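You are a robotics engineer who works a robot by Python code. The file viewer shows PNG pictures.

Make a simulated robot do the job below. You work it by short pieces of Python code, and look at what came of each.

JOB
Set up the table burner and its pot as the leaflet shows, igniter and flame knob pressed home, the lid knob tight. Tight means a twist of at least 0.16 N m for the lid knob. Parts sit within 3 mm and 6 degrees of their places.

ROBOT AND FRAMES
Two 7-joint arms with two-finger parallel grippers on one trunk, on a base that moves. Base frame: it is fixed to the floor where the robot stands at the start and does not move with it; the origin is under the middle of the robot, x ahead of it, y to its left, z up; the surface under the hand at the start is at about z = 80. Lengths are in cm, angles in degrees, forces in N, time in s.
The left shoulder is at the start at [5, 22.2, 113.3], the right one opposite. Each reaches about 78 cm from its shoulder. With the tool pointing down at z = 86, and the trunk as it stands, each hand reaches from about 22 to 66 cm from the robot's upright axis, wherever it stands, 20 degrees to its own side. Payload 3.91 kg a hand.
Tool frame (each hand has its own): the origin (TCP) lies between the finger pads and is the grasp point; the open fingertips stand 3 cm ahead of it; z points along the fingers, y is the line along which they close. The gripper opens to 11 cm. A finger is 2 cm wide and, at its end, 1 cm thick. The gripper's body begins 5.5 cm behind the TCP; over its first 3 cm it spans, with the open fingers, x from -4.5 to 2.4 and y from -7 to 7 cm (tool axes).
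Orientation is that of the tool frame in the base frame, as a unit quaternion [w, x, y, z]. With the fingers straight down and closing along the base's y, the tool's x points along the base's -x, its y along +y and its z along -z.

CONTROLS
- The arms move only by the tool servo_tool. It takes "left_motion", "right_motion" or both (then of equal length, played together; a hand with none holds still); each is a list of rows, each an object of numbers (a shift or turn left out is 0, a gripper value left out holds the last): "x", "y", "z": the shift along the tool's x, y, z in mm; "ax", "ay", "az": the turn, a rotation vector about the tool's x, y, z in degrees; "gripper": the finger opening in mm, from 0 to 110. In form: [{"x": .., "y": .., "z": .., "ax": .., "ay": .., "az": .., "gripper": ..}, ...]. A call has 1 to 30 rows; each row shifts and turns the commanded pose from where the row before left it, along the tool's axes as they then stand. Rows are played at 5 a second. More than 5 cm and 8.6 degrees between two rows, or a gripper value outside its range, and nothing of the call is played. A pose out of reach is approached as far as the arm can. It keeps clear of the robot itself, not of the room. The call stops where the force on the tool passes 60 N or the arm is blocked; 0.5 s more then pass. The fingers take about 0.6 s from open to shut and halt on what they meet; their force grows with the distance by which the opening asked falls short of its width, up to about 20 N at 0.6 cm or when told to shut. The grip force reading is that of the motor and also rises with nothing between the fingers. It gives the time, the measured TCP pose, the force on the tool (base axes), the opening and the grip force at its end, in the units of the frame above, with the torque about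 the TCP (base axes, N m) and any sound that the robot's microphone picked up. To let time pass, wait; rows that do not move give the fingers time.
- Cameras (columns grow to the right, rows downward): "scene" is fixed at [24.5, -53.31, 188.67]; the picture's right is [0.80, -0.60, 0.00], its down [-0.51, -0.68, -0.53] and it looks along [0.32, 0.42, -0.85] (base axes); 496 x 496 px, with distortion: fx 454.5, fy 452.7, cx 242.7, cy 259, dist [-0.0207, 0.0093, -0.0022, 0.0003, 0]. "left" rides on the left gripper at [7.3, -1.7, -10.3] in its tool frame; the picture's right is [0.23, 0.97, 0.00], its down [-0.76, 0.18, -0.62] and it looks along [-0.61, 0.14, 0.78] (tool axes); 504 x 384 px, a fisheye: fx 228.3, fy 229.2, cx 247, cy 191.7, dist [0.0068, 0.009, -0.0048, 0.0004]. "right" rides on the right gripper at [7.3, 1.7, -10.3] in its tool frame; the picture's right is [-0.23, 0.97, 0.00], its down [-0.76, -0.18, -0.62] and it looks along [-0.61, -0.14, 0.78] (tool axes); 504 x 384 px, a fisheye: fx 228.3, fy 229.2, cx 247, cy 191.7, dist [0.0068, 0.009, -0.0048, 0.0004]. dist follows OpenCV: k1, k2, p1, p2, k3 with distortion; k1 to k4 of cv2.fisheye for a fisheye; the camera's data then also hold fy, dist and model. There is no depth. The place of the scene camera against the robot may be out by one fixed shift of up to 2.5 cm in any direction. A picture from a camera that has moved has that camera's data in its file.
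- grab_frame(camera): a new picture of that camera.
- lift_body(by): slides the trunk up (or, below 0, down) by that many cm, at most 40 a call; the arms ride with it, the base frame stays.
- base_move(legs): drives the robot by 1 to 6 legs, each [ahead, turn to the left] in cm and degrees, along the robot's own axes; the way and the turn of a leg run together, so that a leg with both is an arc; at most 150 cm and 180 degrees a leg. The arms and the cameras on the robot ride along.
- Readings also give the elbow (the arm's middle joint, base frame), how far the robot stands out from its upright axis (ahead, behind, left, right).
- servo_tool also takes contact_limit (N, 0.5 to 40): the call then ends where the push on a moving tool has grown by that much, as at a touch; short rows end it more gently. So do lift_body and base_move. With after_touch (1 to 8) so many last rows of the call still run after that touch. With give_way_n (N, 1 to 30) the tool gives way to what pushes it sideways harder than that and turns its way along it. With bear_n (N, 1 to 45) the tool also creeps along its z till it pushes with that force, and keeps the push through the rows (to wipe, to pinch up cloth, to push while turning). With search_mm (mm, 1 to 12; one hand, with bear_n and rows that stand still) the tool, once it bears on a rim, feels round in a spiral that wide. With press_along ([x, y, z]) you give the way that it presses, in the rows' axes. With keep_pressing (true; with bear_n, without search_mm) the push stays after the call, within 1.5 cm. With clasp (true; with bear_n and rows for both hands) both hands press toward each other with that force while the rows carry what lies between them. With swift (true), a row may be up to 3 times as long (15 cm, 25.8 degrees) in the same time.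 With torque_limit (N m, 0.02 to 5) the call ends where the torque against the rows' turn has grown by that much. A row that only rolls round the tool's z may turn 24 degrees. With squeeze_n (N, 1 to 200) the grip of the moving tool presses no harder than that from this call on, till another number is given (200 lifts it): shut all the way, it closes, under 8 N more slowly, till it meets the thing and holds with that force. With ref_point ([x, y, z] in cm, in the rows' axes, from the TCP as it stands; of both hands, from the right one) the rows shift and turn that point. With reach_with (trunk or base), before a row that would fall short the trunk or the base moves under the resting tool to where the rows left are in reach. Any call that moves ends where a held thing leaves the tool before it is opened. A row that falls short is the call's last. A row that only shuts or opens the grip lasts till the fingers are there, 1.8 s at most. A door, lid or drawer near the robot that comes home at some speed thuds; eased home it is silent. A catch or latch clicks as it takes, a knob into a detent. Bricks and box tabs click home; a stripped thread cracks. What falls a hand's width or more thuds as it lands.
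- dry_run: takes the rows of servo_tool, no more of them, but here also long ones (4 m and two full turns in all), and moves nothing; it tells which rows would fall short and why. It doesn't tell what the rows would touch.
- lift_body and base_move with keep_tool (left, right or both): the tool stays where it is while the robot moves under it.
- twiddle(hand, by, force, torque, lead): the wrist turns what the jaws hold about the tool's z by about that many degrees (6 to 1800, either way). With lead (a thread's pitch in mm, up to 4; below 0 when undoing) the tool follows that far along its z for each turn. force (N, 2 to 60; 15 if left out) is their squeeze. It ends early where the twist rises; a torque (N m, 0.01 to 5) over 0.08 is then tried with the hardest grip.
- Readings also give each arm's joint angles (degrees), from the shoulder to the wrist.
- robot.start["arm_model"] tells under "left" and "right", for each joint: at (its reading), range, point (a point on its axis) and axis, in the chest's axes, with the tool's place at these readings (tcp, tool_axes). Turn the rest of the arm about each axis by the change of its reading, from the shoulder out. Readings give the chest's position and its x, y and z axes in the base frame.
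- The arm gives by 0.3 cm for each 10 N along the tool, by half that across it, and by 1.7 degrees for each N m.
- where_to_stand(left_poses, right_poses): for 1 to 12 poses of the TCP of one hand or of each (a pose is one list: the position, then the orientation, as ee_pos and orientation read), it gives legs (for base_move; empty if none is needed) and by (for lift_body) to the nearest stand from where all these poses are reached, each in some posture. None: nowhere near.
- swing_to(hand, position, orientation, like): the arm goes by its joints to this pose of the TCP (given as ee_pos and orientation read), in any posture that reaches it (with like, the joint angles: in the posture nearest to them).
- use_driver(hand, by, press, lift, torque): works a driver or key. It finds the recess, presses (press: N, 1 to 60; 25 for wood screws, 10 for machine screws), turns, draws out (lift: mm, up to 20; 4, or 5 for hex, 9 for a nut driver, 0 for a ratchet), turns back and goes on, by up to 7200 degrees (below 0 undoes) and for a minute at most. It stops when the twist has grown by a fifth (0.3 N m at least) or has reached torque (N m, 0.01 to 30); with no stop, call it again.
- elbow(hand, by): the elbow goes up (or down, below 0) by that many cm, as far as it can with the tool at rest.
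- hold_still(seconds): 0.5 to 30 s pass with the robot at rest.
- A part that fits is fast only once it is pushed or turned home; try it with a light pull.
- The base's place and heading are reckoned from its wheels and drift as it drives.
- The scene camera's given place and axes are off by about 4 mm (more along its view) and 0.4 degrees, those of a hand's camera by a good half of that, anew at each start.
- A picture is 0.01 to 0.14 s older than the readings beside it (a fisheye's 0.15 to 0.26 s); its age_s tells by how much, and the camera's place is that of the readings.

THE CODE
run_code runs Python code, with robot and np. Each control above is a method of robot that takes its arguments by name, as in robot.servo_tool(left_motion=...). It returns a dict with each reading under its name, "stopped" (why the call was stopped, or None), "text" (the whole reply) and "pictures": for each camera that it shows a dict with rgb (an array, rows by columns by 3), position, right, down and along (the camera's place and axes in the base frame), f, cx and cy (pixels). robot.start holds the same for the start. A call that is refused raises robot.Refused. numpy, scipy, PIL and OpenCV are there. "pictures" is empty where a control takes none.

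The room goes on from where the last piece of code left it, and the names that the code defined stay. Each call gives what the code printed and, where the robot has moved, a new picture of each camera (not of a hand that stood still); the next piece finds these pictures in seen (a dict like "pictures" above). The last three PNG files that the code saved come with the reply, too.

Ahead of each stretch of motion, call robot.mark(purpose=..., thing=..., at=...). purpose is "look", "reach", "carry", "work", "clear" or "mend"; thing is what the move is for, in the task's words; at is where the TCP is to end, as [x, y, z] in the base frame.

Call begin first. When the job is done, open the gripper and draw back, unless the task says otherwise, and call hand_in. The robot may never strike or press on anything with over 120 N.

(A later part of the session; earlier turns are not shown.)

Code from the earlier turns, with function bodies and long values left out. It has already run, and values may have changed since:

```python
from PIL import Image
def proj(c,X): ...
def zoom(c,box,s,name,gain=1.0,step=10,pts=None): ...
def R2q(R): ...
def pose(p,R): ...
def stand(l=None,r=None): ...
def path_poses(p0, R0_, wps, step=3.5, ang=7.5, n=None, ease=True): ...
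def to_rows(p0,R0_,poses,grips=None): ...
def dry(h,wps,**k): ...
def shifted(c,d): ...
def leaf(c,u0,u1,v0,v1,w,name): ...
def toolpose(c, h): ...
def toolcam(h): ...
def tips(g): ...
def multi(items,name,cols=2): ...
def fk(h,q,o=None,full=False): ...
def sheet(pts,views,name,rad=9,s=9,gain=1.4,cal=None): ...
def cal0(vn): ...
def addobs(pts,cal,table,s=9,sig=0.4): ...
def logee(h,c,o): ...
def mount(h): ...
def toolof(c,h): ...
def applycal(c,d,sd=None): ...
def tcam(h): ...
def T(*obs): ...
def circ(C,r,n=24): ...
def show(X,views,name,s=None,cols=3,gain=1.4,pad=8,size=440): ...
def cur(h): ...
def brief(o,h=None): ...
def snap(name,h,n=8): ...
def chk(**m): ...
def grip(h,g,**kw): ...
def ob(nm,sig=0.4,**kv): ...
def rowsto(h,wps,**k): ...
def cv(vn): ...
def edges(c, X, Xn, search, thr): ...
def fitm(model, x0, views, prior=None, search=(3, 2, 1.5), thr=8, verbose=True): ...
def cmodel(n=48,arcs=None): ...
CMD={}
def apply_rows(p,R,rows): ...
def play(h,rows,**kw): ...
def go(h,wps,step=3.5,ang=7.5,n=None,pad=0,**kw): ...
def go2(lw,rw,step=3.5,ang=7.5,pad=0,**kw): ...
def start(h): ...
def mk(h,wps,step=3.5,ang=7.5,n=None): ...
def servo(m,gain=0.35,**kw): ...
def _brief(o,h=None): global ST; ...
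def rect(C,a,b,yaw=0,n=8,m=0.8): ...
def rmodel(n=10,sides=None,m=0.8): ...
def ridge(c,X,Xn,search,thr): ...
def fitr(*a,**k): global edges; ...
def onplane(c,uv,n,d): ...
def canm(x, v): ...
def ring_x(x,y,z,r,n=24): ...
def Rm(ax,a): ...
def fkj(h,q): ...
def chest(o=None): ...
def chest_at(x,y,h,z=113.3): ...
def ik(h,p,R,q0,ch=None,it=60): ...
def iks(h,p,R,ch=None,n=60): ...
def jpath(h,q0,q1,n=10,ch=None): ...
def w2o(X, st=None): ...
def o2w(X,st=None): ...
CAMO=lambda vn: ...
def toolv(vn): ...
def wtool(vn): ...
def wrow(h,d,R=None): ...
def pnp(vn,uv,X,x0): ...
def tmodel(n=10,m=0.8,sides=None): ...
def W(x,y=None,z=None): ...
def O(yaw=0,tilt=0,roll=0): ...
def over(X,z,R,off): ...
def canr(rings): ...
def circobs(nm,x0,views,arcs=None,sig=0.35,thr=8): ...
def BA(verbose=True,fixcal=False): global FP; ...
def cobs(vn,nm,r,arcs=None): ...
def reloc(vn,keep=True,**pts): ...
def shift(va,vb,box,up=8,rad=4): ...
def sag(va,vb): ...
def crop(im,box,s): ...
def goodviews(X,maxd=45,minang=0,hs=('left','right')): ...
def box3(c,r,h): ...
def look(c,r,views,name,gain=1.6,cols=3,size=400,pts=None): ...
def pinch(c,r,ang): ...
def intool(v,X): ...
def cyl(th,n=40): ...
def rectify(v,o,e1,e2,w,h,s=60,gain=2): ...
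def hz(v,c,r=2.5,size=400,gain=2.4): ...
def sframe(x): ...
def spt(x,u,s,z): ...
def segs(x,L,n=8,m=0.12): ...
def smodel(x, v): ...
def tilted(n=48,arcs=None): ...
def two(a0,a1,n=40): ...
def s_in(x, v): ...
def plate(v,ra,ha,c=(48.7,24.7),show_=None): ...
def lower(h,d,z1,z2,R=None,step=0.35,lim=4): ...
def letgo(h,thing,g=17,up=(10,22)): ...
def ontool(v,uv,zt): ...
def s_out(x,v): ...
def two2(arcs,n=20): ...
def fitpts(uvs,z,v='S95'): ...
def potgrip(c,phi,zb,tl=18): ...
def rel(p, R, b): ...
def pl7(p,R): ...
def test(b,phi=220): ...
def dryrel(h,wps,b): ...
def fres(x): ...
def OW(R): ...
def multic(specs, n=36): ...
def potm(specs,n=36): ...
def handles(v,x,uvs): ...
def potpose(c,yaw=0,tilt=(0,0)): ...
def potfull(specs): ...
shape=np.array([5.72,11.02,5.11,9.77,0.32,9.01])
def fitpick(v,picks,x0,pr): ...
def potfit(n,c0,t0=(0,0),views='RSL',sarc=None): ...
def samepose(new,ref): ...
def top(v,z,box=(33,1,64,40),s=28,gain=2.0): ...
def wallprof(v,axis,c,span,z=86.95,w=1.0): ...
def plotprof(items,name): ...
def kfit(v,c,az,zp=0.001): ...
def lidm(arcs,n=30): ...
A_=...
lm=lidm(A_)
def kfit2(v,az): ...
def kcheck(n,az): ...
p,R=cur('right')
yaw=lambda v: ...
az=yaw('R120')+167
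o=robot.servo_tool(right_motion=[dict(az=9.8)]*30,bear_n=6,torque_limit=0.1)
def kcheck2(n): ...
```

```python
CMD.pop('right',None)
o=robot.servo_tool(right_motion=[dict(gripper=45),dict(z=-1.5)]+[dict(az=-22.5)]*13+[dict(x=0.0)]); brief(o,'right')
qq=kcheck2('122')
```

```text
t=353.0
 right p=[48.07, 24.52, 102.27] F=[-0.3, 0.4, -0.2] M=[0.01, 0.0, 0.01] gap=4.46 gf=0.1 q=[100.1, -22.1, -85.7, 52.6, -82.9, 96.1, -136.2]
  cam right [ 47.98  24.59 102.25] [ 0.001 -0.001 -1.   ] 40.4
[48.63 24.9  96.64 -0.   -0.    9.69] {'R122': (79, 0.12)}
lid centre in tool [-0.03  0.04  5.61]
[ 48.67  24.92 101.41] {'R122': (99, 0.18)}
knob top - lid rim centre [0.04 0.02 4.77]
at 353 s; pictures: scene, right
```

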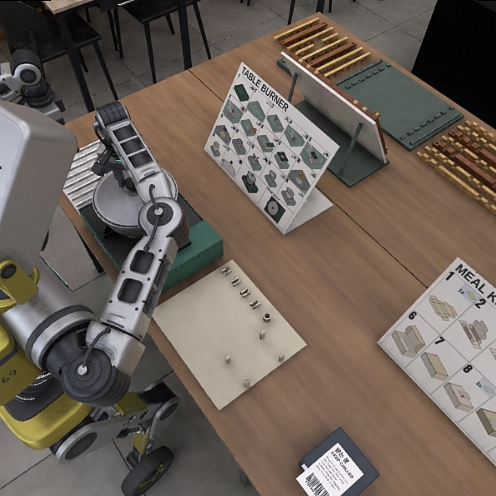

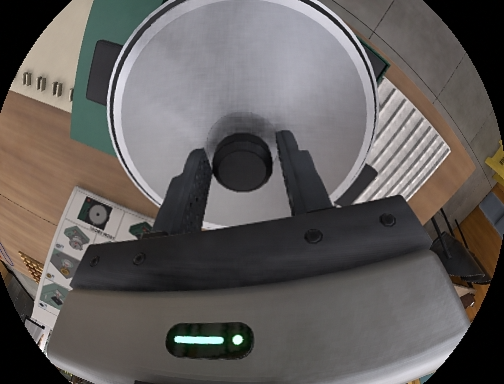

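```python
a=zoom(cv('L117'),(50,60,170,230),4.4,None,gain=1.8,step=10); b=zoom(cv('L122'),(50,60,170,230),4.4,None,gain=1.8,step=10)
Image.fromarray(np.hstack([a,b])).save('a.png')
def lpot(n):
    samepose('L'+n,'L117'); v='L'+n+'x'
    pf=potfull([{v:[(30,80),(105,200)]},{},{}])
    b=fitm(pf,np.r_[48.64,24.6,90.65,0,0,shape],[v],prior=[1,1,.0001,.0001,.0001]+[.0001]*6,search=(2.5,1.5,1.2))
    A_[v]=([(30,200)],[(20,200)])
    qq=fitm(lm,np.r_[48.62,24.68,96.58,0,0,9.69],[v],prior=[1,1,.001,.001,.001,.001],search=(2.5,1.5,1.2))
    return b,qq,pf
for n in ('117','118','119','120','121','122'): b,qq,pf=lpot(n)
zoom(cv('L122x'),(0,70,140,235),6,'b.png',gain=1.2,pts=proj(cv('L122x'),np.vstack([pf(b,'L122x')[0],lm(qq,'L122x')[0]])))
```

```text
[48.87 24.58 90.65 -0.    0.    5.72 11.02  5.11  9.77  0.32  9.01] {'L117x': (30, 0.1)}
[48.49 24.74 96.58 -0.   -0.    9.69] {'L117x': (41, 0.36)}
[48.89 24.58 90.65 -0.    0.    5.72 11.02  5.11  9.77  0.32  9.01] {'L118x': (30, 0.11)}
[48.5  24.76 96.58 -0.   -0.    9.69] {'L118x': (43, 0.33)}
[48.92 24.62 90.65 -0.   -0.    5.72 11.02  5.11  9.77  0.32  9.01] {'L119x': (29, 0.1)}
[48.56 24.8  96.58  0.   -0.    9.69] {'L119x': (43, 0.43)}
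[48.9  24.6  90.65  0.   -0.    5.72 11.02  5.11  9.77  0.32  9.01] {'L120x': (30, 0.1)}
[48.52 24.8  96.58 -0.   -0.    9.69] {'L120x': (44, 0.37)}
[48.94 24.62 90.65 -0.   -0.    5.72 11.02  5.11  9.77  0.32  9.01] {'L121x': (27, 0.09)}
[48.56 24.72 96.58  0.   -0.    9.69] {'L121x': (45, 0.46)}
[48.91 24.61 90.65  0.   -0.    5.72 11.02  5.11  9.77  0.32  9.01] {'L122x': (28, 0.15)}
[48.53 24.71 96.58  0.   -0.    9.69] {'L122x': (45, 0.45)}
at 353 s; pictures: a.png, b.png
```

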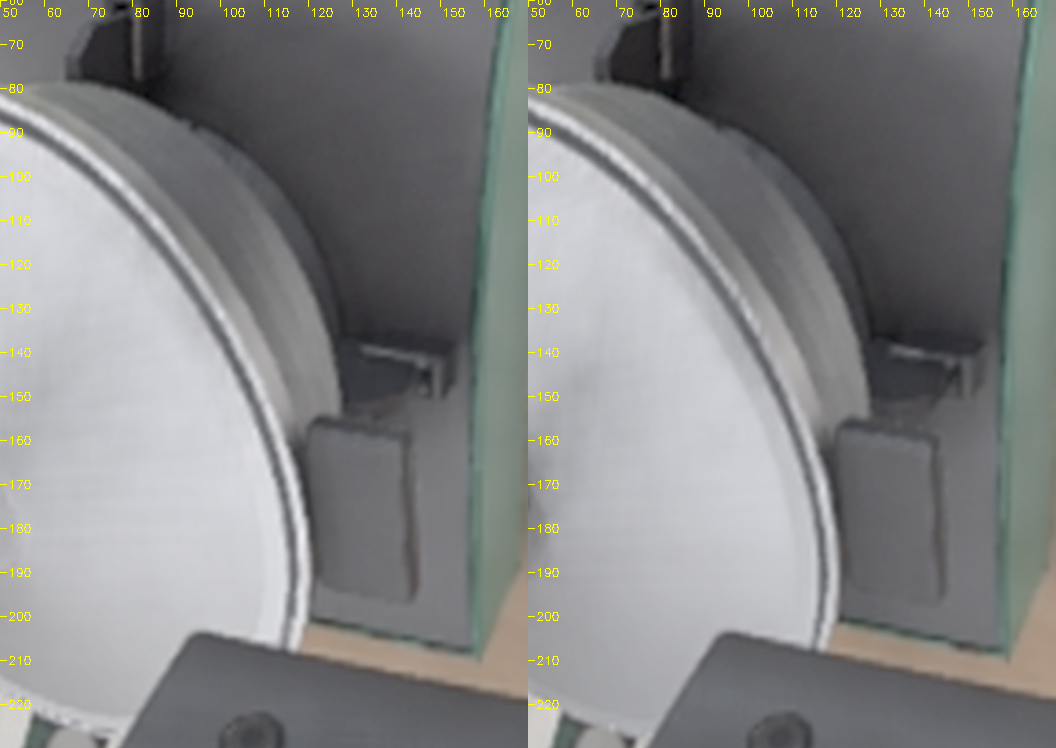

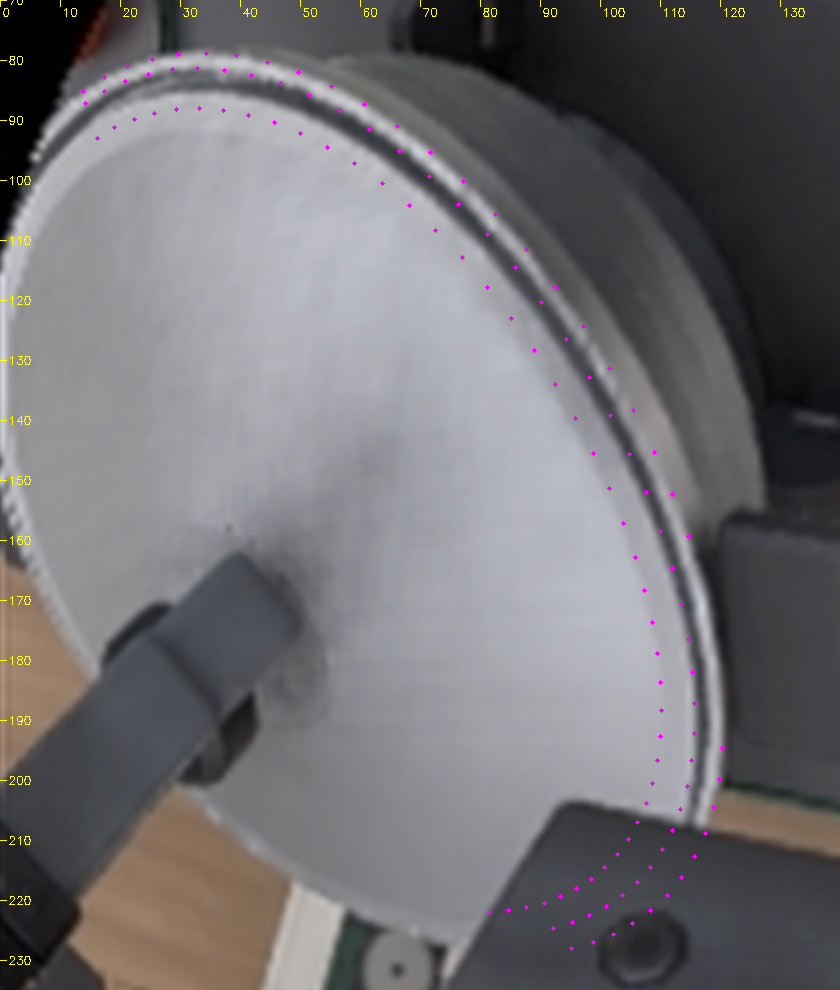

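```python
o=robot.servo_tool(right_motion=[dict(x=-0.4,y=0.3,gripper=0)]); brief(o,'right')
o=robot.servo_tool(right_motion=[dict(az=8.0)]*30,bear_n=7,torque_limit=0.1)
brief(o,'right')
qq=kcheck2('123')
```

```text
t=353.8
 right p=[48.09, 24.56, 102.27] F=[-1.1, -1.1, 0.4] M=[0.0, 0.01, 0.01] gap=3.47 gf=20.6 q=[100.1, -22.3, -85.7, 52.2, -82.9, 96.2, -136.5]
  cam right [ 48.    24.64 102.25] [ 0.    -0.001 -1.   ] 40.4
t=360.3
 right p=[47.98, 24.51, 102.11] F=[-0.6, -0.3, 8.0] M=[-0.14, 0.09, 0.04] gap=3.47 gf=19.8 q=[106.0, -22.1, -95.0, 52.6, -71.6, 90.3, 102.7]
  cam right [ 48.12  24.63 102.11] [ 0.001  0.003 -1.   ] 160.0
[48.73 24.92 96.58  0.   -0.    9.69] {'R123': (71, 0.15)}
lid centre in tool [-0.05  0.    5.53]
[ 48.72  24.92 101.33] {'R123': (100, 0.15)}
knob top - lid rim centre [-0.01 -0.    4.75]
at 360 s; pictures: scene, right
```

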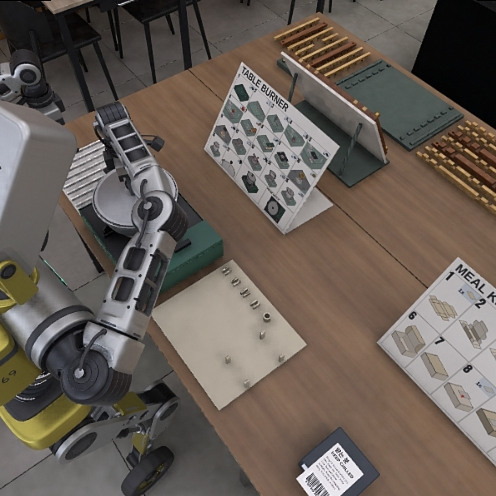

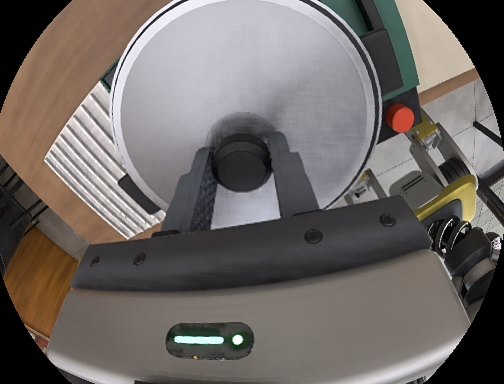

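```python
o=robot.servo_tool(right_motion=[dict(az=7.0)]*8,bear_n=7,torque_limit=0.1); brief(o,'right')
if o['stopped'] is None and o['right_moment'][2]<0.1:
    o=robot.servo_tool(right_motion=[dict(gripper=45),dict(z=-2.5)]+[dict(az=-22.5)]*13+[dict(x=0.0)]); brief(o,'right')
qq=kcheck2('124')
```

```text
t=362.3
 right p=[47.98, 24.51, 102.09] F=[-1.1, 0.1, 8.4] M=[-0.11, 0.06, 0.03] gap=3.47 gf=20.4 q=[108.3, -22.4, -98.7, 52.5, -67.1, 88.2, 157.6]
  cam right [ 48.07  24.56 102.05] [ 0.002 -0.001 -1.   ] 104.4
t=366.0
 right p=[48.07, 24.52, 101.94] F=[0.1, 1.1, 0.0] M=[0.0, -0.01, 0.01] gap=4.48 gf=0.0 q=[99.8, -22.2, -85.8, 52.4, -82.9, 95.9, -133.1]
  cam right [ 48.14  24.57 102.01] [-0.002  0.    -1.   ] 37.0
[48.8  24.85 96.6  -0.   -0.    9.69] {'R124': (79, 0.13)}
lid centre in tool [-0.03  0.    5.4 ]
[ 48.81  24.85 101.31] {'R124': (99, 0.17)}
knob top - lid rim centre [0.02 0.   4.71]
at 366 s; pictures: scene, right
```

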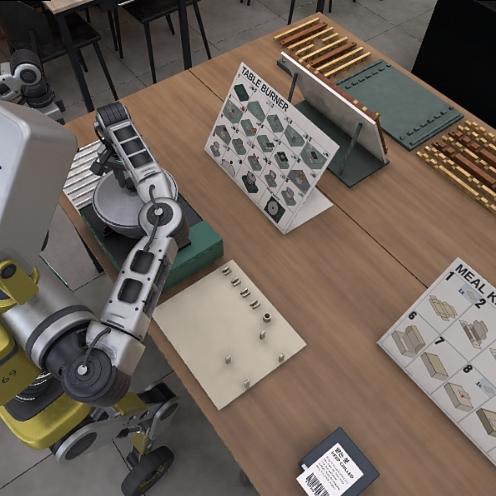

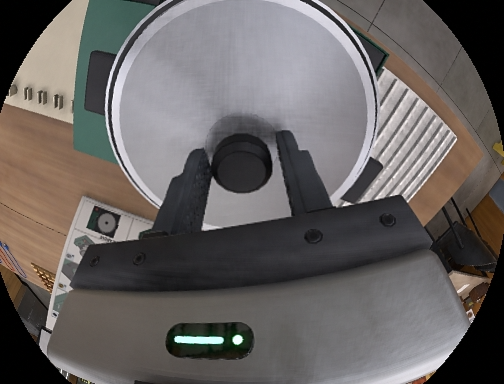

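```python
o=robot.servo_tool(right_motion=[dict(x=-0.3,z=-2.0,gripper=0)]); brief(o,'right')
o=robot.servo_tool(right_motion=[dict(az=6.5)]*30,bear_n=8,torque_limit=0.1)
brief(o,'right')
qq=kcheck2('125')
```

```text
t=367.4
 right p=[48.05, 24.6, 102.27] F=[0.2, -0.1, -2.5] M=[-0.01, 0.01, -0.01] gap=3.46 gf=19.7 q=[100.2, -22.2, -85.6, 52.1, -82.7, 96.2, -132.9]
  cam right [ 48.15  24.53 102.26] [-0.002 -0.002 -1.   ] 36.7
t=373.8
 right p=[47.98, 24.48, 102.01] F=[0.2, 0.1, 9.9] M=[-0.08, 0.0, 0.03] gap=3.46 gf=20.1 q=[104.3, -21.9, -92.8, 53.0, -74.7, 91.4, 61.8]
  cam right [ 48.    24.54 102.01] [ 0.005  0.004 -1.   ] -158.3
[48.67 24.82 96.61  0.    0.    9.69] {'R125': (86, 0.19)}
lid centre in tool [-0.   0.   5.4]
[ 48.61  24.8  101.27] {'R125': (98, 0.16)}
knob top - lid rim centre [-0.06 -0.02  4.66]
at 374 s; pictures: scene, right
```

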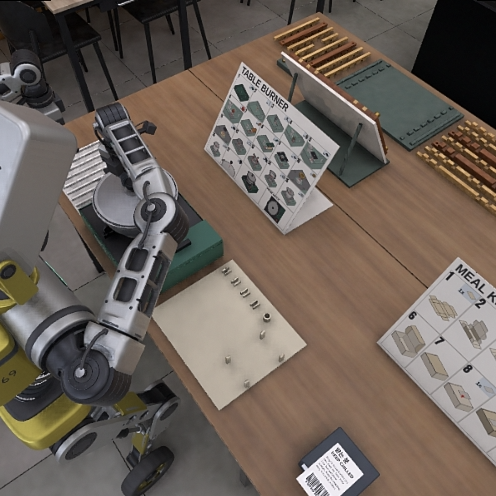

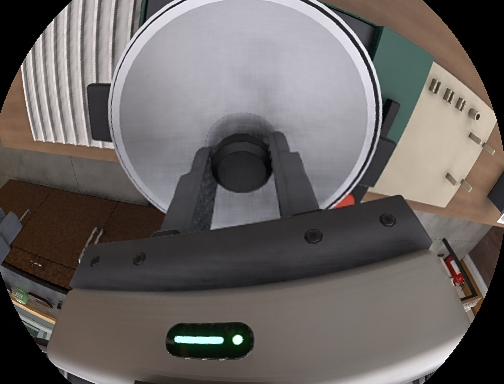

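```python
o=robot.servo_tool(right_motion=[dict(az=6.0)]*16,bear_n=8,torque_limit=0.1)
brief(o,'right')
qq=kcheck2('126')
zoom(cv('L126'),(0,140,80,220),12,'b.png',gain=1.8,step=5)
```

```text
t=377.4
 right p=[47.99, 24.51, 101.98] F=[-0.2, -0.2, 7.4] M=[-0.04, 0.02, 0.0] gap=3.46 gf=19.2 q=[108.0, -22.4, -98.6, 52.7, -67.5, 88.1, 156.5]
  cam right [ 48.02  24.59 102.03] [ 0.003  0.    -1.   ] 105.7
[48.67 24.87 96.68  0.   -0.    9.69] {'R126': (84, 0.13)}
lid centre in tool [-0.02  0.01  5.35]
[ 48.66  24.9  101.3 ] {'R126': (100, 0.15)}
knob top - lid rim centre [-0.01  0.03  4.61]
at 377 s; pictures: scene, right, b.png
```

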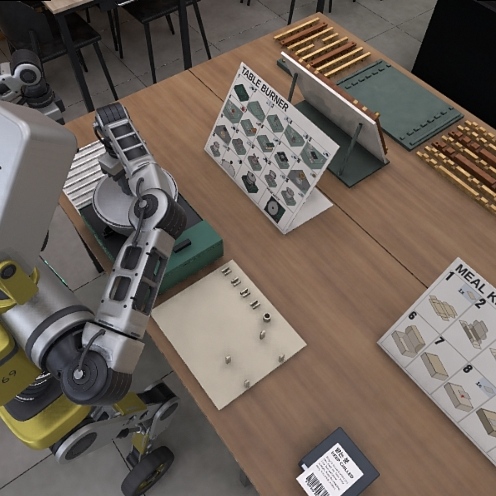

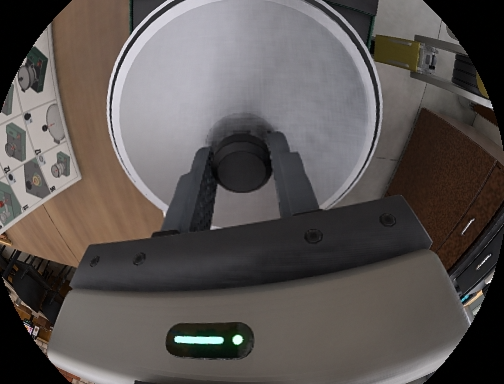

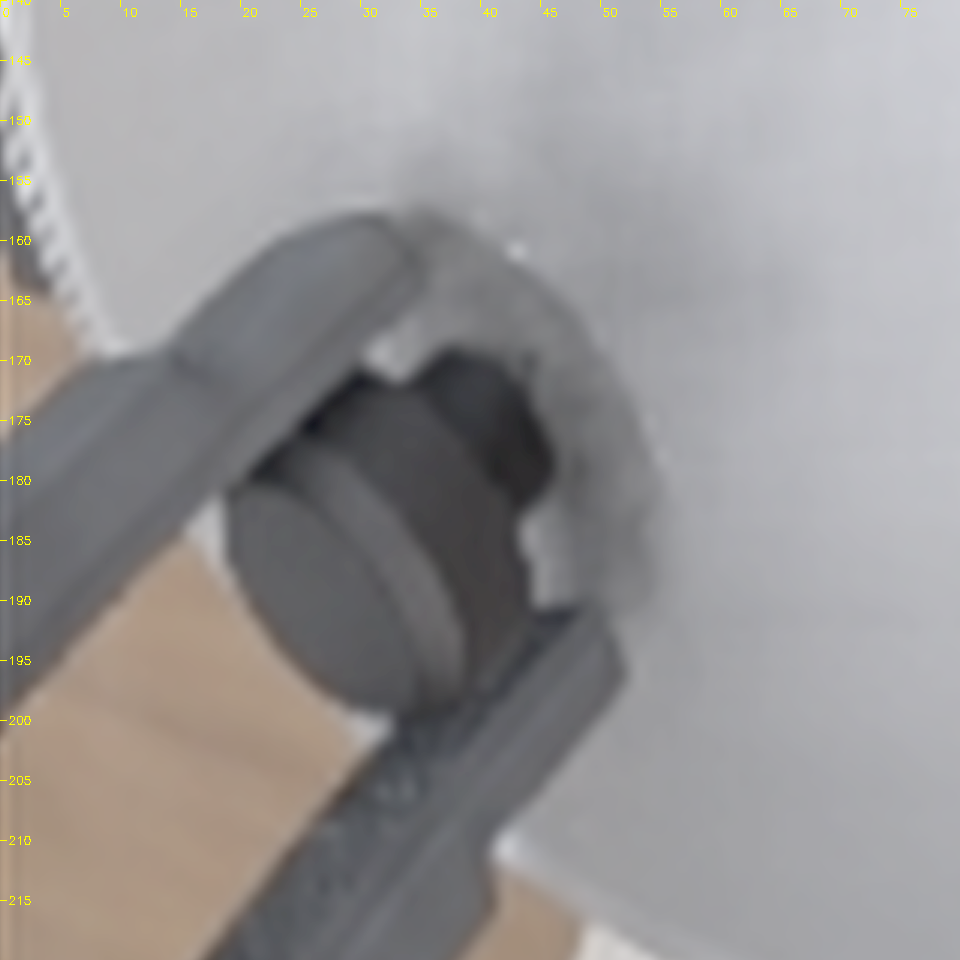

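```python
def stroke(deg=8.0,n=30,bear=8):
    o=robot.servo_tool(right_motion=[dict(az=deg)]*n,bear_n=bear,torque_limit=0.1); brief(o,'right'); return o
def back(n=13,up=4.5):
    o=robot.servo_tool(right_motion=[dict(gripper=45),dict(z=-up)]+[dict(az=-22.5)]*n+[dict(x=0.0)]); brief(o,'right'); return o
o=back()
qq=kcheck2('127'); d=intool('R127',qq)
o=robot.servo_tool(right_motion=[dict(x=float(d[0]*10),y=float(d[1]*10),gripper=0)]); brief(o,'right')
o=stroke(7.0,30)
qq=kcheck2('128')
```

```text
t=381.6
 right p=[48.06, 24.45, 101.84] F=[0.8, -0.4, -0.8] M=[0.0, 0.01, -0.03] gap=4.47 gf=0.1 q=[99.8, -22.1, -86.0, 52.7, -83.0, 95.7, -134.0]
  cam right [ 48.15  24.6  101.89] [ 0.001 -0.    -1.   ] 38.1
[48.75 24.89 96.5  -0.   -0.    9.69] {'R127': (79, 0.14)}
lid centre in tool [0.02 0.05 5.39]
[ 48.77  24.9  101.12] {'R127': (100, 0.17)}
knob top - lid rim centre [0.02 0.01 4.63]
t=382.2
 right p=[47.96, 24.66, 101.92] F=[1.1, -1.9, -0.5] M=[0.02, 0.01, 0.0] gap=3.47 gf=19.9 q=[99.8, -22.2, -86.0, 52.6, -83.0, 95.7, -133.9]
  cam right [ 47.96  24.71 101.86] [ 0.002 -0.    -1.   ] 38.0
t=388.6
 right p=[47.94, 24.59, 101.84] F=[-2.1, -1.9, 8.3] M=[-0.05, 0.01, 0.01] gap=3.47 gf=20.0 q=[104.5, -22.3, -93.4, 52.4, -73.8, 91.2, 74.6]
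  cam right [ 47.91  24.65 101.72] [-0.    -0.001 -1.   ] -171.6
[48.57 24.91 96.51  0.    0.    9.69] {'R128': (79, 0.11)}
lid centre in tool [0.01 0.   5.21]
[ 48.54  24.92 101.06] {'R128': (100, 0.17)}
knob top - lid rim centre [-0.03  0.01  4.55]
at 389 s; pictures: scene, right
```

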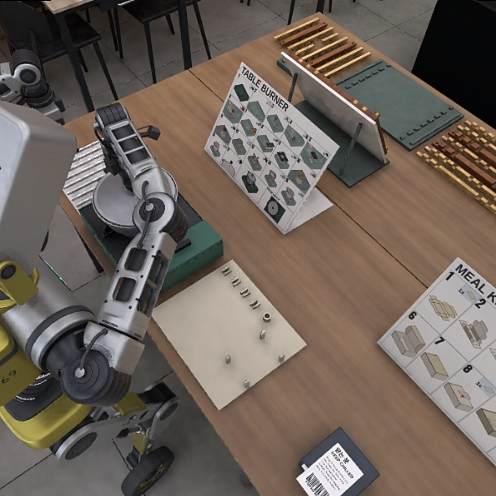

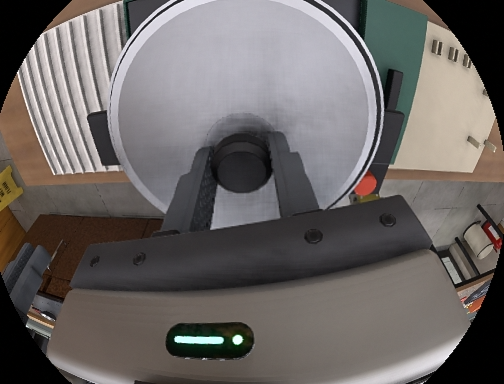

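```python
o=stroke(7.0,12)
if o['stopped'] is None and o['right_moment'][2]<0.1:
    o=back(up=7)
    qq=kcheck2('129'); d=intool('R129',qq)
    o=robot.servo_tool(right_motion=[dict(x=float(d[0]*10),y=float(d[1]*10),gripper=0)]); brief(o,'right')
    o=stroke(7.0,30)
qq=kcheck2('130')
zoom(cv('L130'),(0,140,80,220),12,'b.png',gain=1.8,step=5)
```

```text
t=390.2
 right p=[47.95, 24.58, 101.83] F=[0.5, -0.4, -0.1] M=[-0.04, 0.0, -0.08] gap=3.47 gf=20.3 q=[105.7, -22.2, -95.1, 52.9, -71.7, 90.0, 106.2]
 | stopped in row 6 (right hand): the torque grew by the amount asked; the commanded pose is now the measured one
  cam right [ 47.94  24.68 101.79] [-0.     0.002 -1.   ] 156.8
[48.6  24.94 96.57  0.   -0.    9.69] {'R130': (80, 0.15)}
lid centre in tool [ 0.01 -0.01  5.22]
[ 48.57  24.94 101.14] {'R130': (99, 0.17)}
knob top - lid rim centre [-0.03  0.    4.57]
at 390 s; pictures: scene, right, b.png
```

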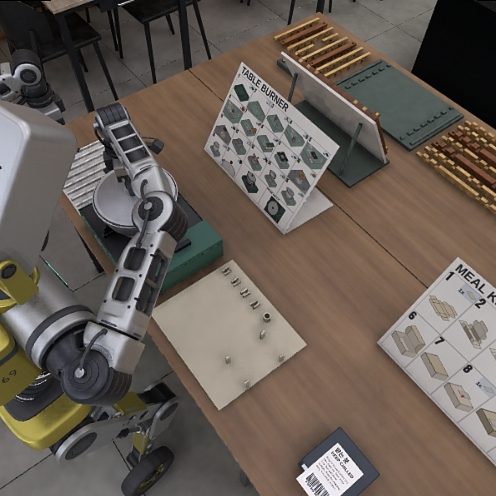

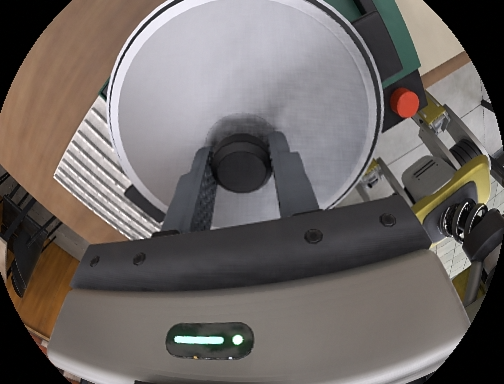

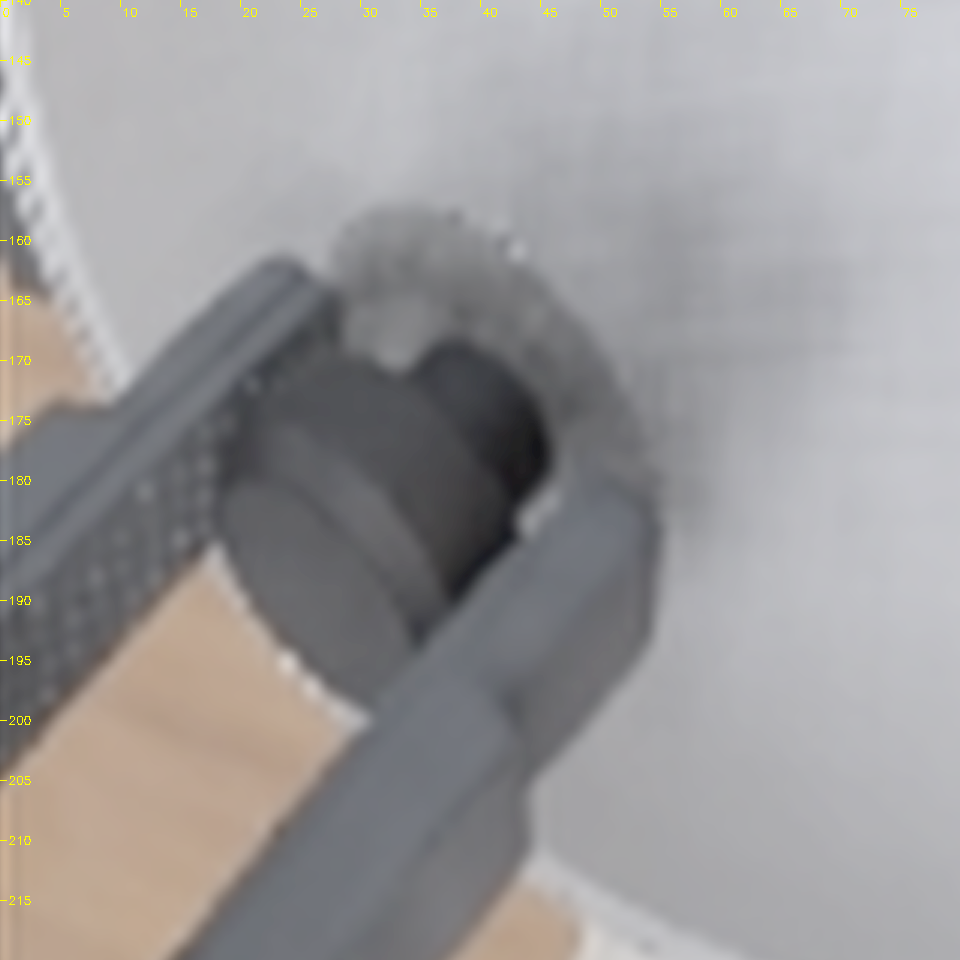

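```python
o=robot.hold_still(seconds=0.5)
print(o['text'])
```

```text
time_s: 390.7
left_ee_pos: [39.12, 47.6, 104.87]
left_orientation: [-0.003, -0.005, 1.0, -0.003]
left_contact_force: [-0.3, 0.3, -0.2]
left_mean force: [-0.6, -0.27, 0.17]
left_moment: [0.02, -0.03, 0.0]
left_finger_gap: 1.6
left_gripper_force: 0.0
left_joint angles: [94.8, 84.1, -74.2, 107.1, 97.3, -109.8, 16.3]
left_elbow: [12.57, 52.92, 114.11]
right_ee_pos: [47.95, 24.58, 101.83]
right_orientation: [0.0, 0.979, -0.202, 0.0]
right_contact_force: [0.0, 0.0, -0.2]
right_mean force: [0.3, -0.22, -0.19]
right_moment: [-0.05, -0.01, -0.08]
right_finger_gap: 3.47
right_gripper_force: 20.6
right_joint angles: [105.7, -22.1, -95.1, 52.9, -71.7, 90.0, 106.2]
right_elbow: [42.67, -3.58, 120.17]
trunk travel left (down, up): [-37.3, 11.0]
robot x, y, heading: [10.57, 0.78, 8.8]
stands out: [48.2, 29.3, 57.5, 29.3]
chest position: [10.63, 0.53, 113.14]
chest axes: [[0.9885, 0.1509, 0.0], [-0.1509, 0.9885, 0.0], [0.0, 0.0, 1.0]]
at 391 s; pictures: scene
```

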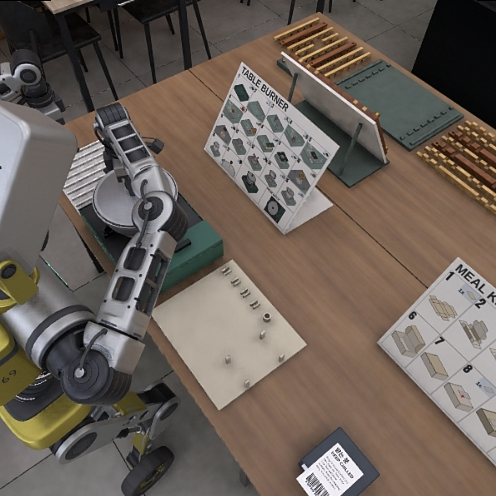

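```python
robot.mark(purpose="work",thing="lid knob",at=[47.95,24.6,101.8])
o=robot.servo_tool(right_motion=[dict(az=0.0)]*3+[dict(az=1.0)]*25,bear_n=12,torque_limit=0.2)
CMD.pop('right',None)
print(o['text'])
```

```text
time_s: 392.5
left_ee_pos: [39.11, 47.58, 104.88]
left_orientation: [-0.003, -0.005, 1.0, -0.003]
left_contact_force: [1.0, -1.0, 0.6]
left_moment: [0.01, -0.03, -0.01]
left_finger_gap: 1.6
left_gripper_force: 0.0
left_joint angles: [94.8, 84.1, -74.2, 107.0, 97.3, -109.8, 16.3]
left_elbow: [12.94, 53.11, 114.18]
right_ee_pos: [47.97, 24.56, 101.88]
right_orientation: [-0.002, 0.978, -0.211, 0.0]
right_contact_force: [-0.5, -1.9, 0.5]
right_moment: [-0.02, 0.04, 0.0]
right_finger_gap: 3.47
right_gripper_force: 19.9
right_joint angles: [105.7, -22.1, -95.2, 52.9, -71.7, 89.8, 107.3]
right_elbow: [42.67, -3.58, 120.17]
right joints allow a turn about the tool's z of: [60.0, -280.0]
trunk travel left (down, up): [-37.3, 10.9]
robot x, y, heading: [10.57, 0.78, 8.8]
stands out: [48.1, 29.3, 57.5, 29.3]
chest position: [10.62, 0.51, 113.12]
chest axes: [[0.9886, 0.1509, 0.0001], [-0.1509, 0.9886, 0.0002], [-0.0001, -0.0002, 1.0]]
stopped in row 7 (right hand): the torque grew by the amount asked; the commanded pose is now the measured one
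at 392 s; pictures: scene
```

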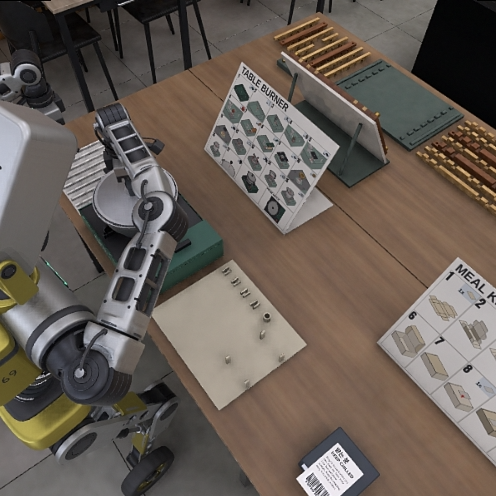

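```python
o=robot.servo_tool(right_motion=[dict(az=0.0)]*4+[dict(az=0.8)]*26,bear_n=12,torque_limit=0.24)
CMD.pop('right',None)
t=o['text']; print('\n'.join(l for l in t.split('\n') if not l.startswith(('left','chest','trunk','stands'))))
```

```text
time_s: 395.3
right_ee_pos: [47.96, 24.59, 101.86]
right_orientation: [-0.004, 0.972, -0.234, 0.001]
right_contact_force: [-0.9, -1.7, -0.8]
right_moment: [-0.06, 0.03, 0.0]
right_finger_gap: 3.47
right_gripper_force: 19.9
right_joint angles: [105.8, -22.0, -95.4, 53.2, -71.6, 89.5, 110.1]
right_elbow: [42.65, -3.74, 120.06]
right joints allow a turn about the tool's z of: [60.0, -280.0]
robot x, y, heading: [10.57, 0.78, 8.8]
stopped in row 10 (right hand): the torque grew by the amount asked; the commanded pose is now the measured one
at 395 s; pictures: scene
```

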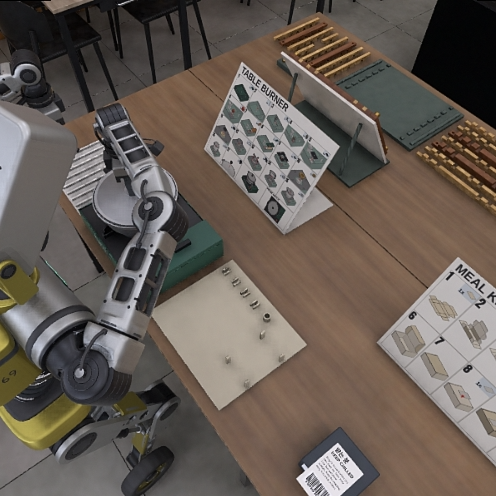

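```python
qq=kcheck2('140')
b,q2,pf=lpot('140'); print(b[:3].round(2), q2[:3].round(2), qq.round(2))
from PIL import Image
for c in ('right','left'):
    r=robot.grab_frame(camera=c)
    im=r['pictures'][c]['rgb'] if 'pictures' in r else r['rgb']
    Image.fromarray(np.asarray(im).astype('uint8')).resize((1008,768),Image.LANCZOS).save(f'/tmp/fin_{c}.png')
```

```text
[48.62 24.84 96.63  0.   -0.    9.69] {'R140': (73, 0.15)}
lid centre in tool [0.02 0.02 5.19]
[ 48.6   24.83 101.22] {'R140': (99, 0.2)}
knob top - lid rim centre [-0.02 -0.01  4.59]
[48.91 24.65 90.65 -0.   -0.    5.72 11.02  5.11  9.77  0.32  9.01] {'L140x': (25, 0.14)}
[48.54 24.77 96.58  0.   -0.    9.69] {'L140x': (45, 0.49)}
[48.91 24.65 90.65] [48.54 24.77 96.58] [48.62 24.84 96.63  0.   -0.    9.69]
at 395 s; pictures: fin_right.png, fin_left.png
```

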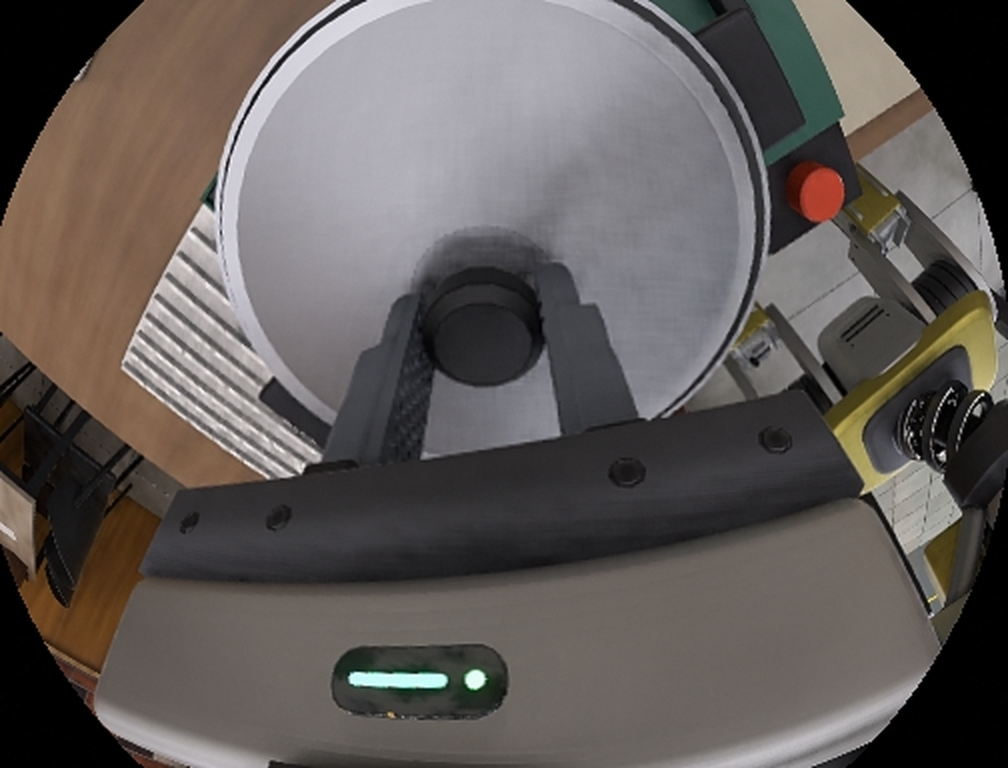

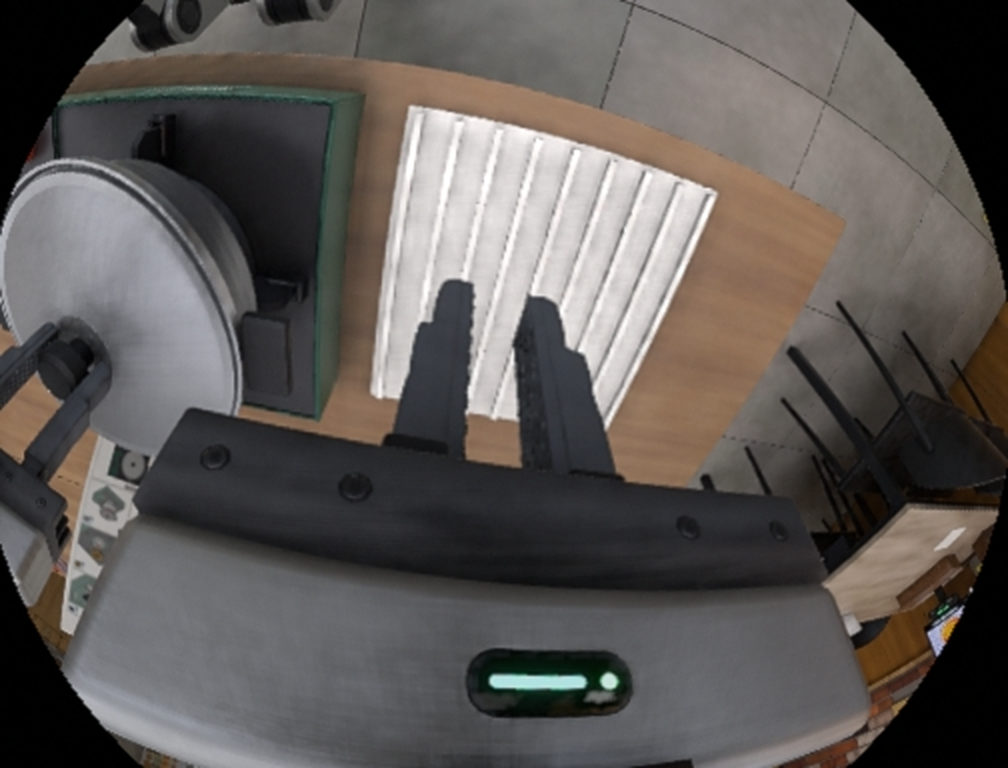

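```python
robot.mark(purpose="clear",thing="lid knob",at=[47.96,24.6,114.0])
rr=[dict(gripper=60),dict(z=-1),dict(z=-10),dict(z=-25,gripper=70),dict(z=-35),dict(z=-30),dict(z=-15),dict(z=-5),dict(x=0.0)]
ll=[dict(gripper=70)]+[dict(x=0.0)]*(len(rr)-1)
d=robot.dry_run(right_motion=rr); print(d['text'])
```

```text
right hand would fall short: row 6, 7 (row 6: joint 2 at its end (1 is at the shoulder); short by 2.7 cm and 0.0 degrees; the last pose is in reach with the trunk moved by 10.0 cm; with reach_with the robot looks for a place from which the rows are in reach)
at 395 s; pictures: scene
```

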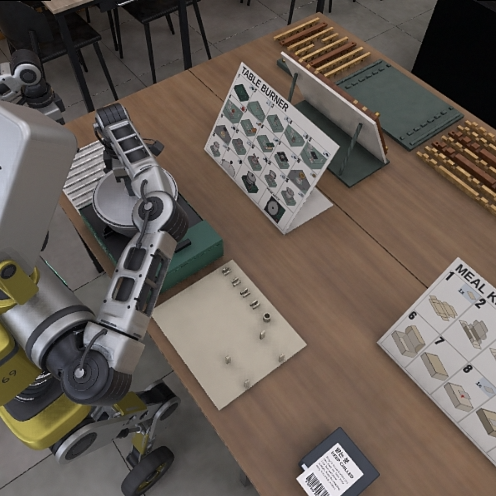

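```python
from scipy.spatial.transform import Rotation as Rot
qw=o['right_orientation']; Rt=Rot.from_quat([qw[1],qw[2],qw[3],qw[0]])
def rw(d,**k):
    t=Rt.inv().apply(np.array(d)*10); return dict(x=float(t[0]),y=float(t[1]),z=float(t[2]),**k)
rr=[dict(gripper=60),rw([0,0,0.2]),rw([0,0,1.2]),rw([0,0,2.4],gripper=70),rw([0,-0.8,2.6]),rw([0,-2.4,2.2]),rw([0,-3.6,1.4]),rw([0,-4,0.6]),rw([0,-3.2,0.2]),rw([0,-1.6,0]),dict(x=0.0)]
d=robot.dry_run(right_motion=rr); print(d['text'])
```

```text
every row is in reach
at 395 s; pictures: scene
```

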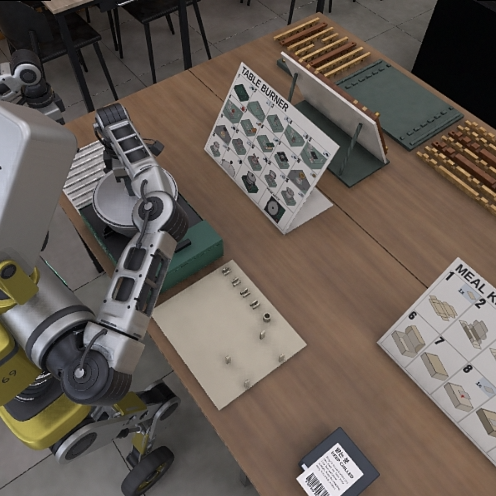

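```python
robot.mark(purpose="clear",thing="lid knob",at=[47.96,9.0,112.7])
ll=[dict(gripper=70)]+[dict(x=0.0)]*(len(rr)-1)
o=robot.servo_tool(right_motion=rr,left_motion=ll)
CMD.pop('right',None); CMD.pop('left',None)
print(o['text'])
for v,h in (('R141','right'),('L141','left'),('S141','scene')): snap(v,h)
for c in ('right','left','scene'):
    r=robot.grab_frame(camera=c)
    im=r['pictures'][c]['rgb'] if 'pictures' in r else r['rgb']
    I=Image.fromarray(np.asarray(im).astype('uint8'))
    if c=='scene': I=I.crop((40,110,260,330)).resize((990,990),Image.LANCZOS)
    else: I=I.resize((1008,768),Image.LANCZOS)
    I.save(f'/tmp/fin_{c}.png')
```

```text
time_s: 398.1
left_ee_pos: [39.1, 47.57, 104.91]
left_orientation: [-0.003, -0.006, 1.0, -0.003]
left_contact_force: [-0.4, 0.2, -0.8]
left_moment: [-0.02, 0.0, 0.0]
left_finger_gap: 7.04
left_gripper_force: 0.0
left_joint angles: [94.8, 84.1, -74.1, 107.1, 97.4, -109.8, 16.3]
left_elbow: [12.69, 53.29, 113.88]
right_ee_pos: [48.04, 9.0, 112.41]
right_orientation: [-0.007, 0.972, -0.234, 0.001]
right_contact_force: [0.7, -0.4, -0.3]
right_moment: [-0.01, 0.02, 0.0]
right_finger_gap: 6.97
right_gripper_force: 0.0
right_joint angles: [116.3, 9.5, -86.6, 87.2, -64.5, 97.9, 116.0]
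right_elbow: [46.01, -19.49, 126.5]
left joints allow a turn about the tool's z of: [180.0, -150.0]
right joints allow a turn about the tool's z of: [100.0, -290.0]
trunk travel left (down, up): [-37.3, 10.9]
robot x, y, heading: [10.57, 0.78, 8.8]
stands out: [45.4, 29.3, 57.5, 30.7]
chest position: [10.63, 0.51, 113.14]
chest axes: [[0.9885, 0.151, 0.0], [-0.151, 0.9885, 0.0003], [0.0, -0.0003, 1.0]]
at 398 s; pictures: scene, right, left, fin_right.png, fin_left.png, fin_scene.png
```

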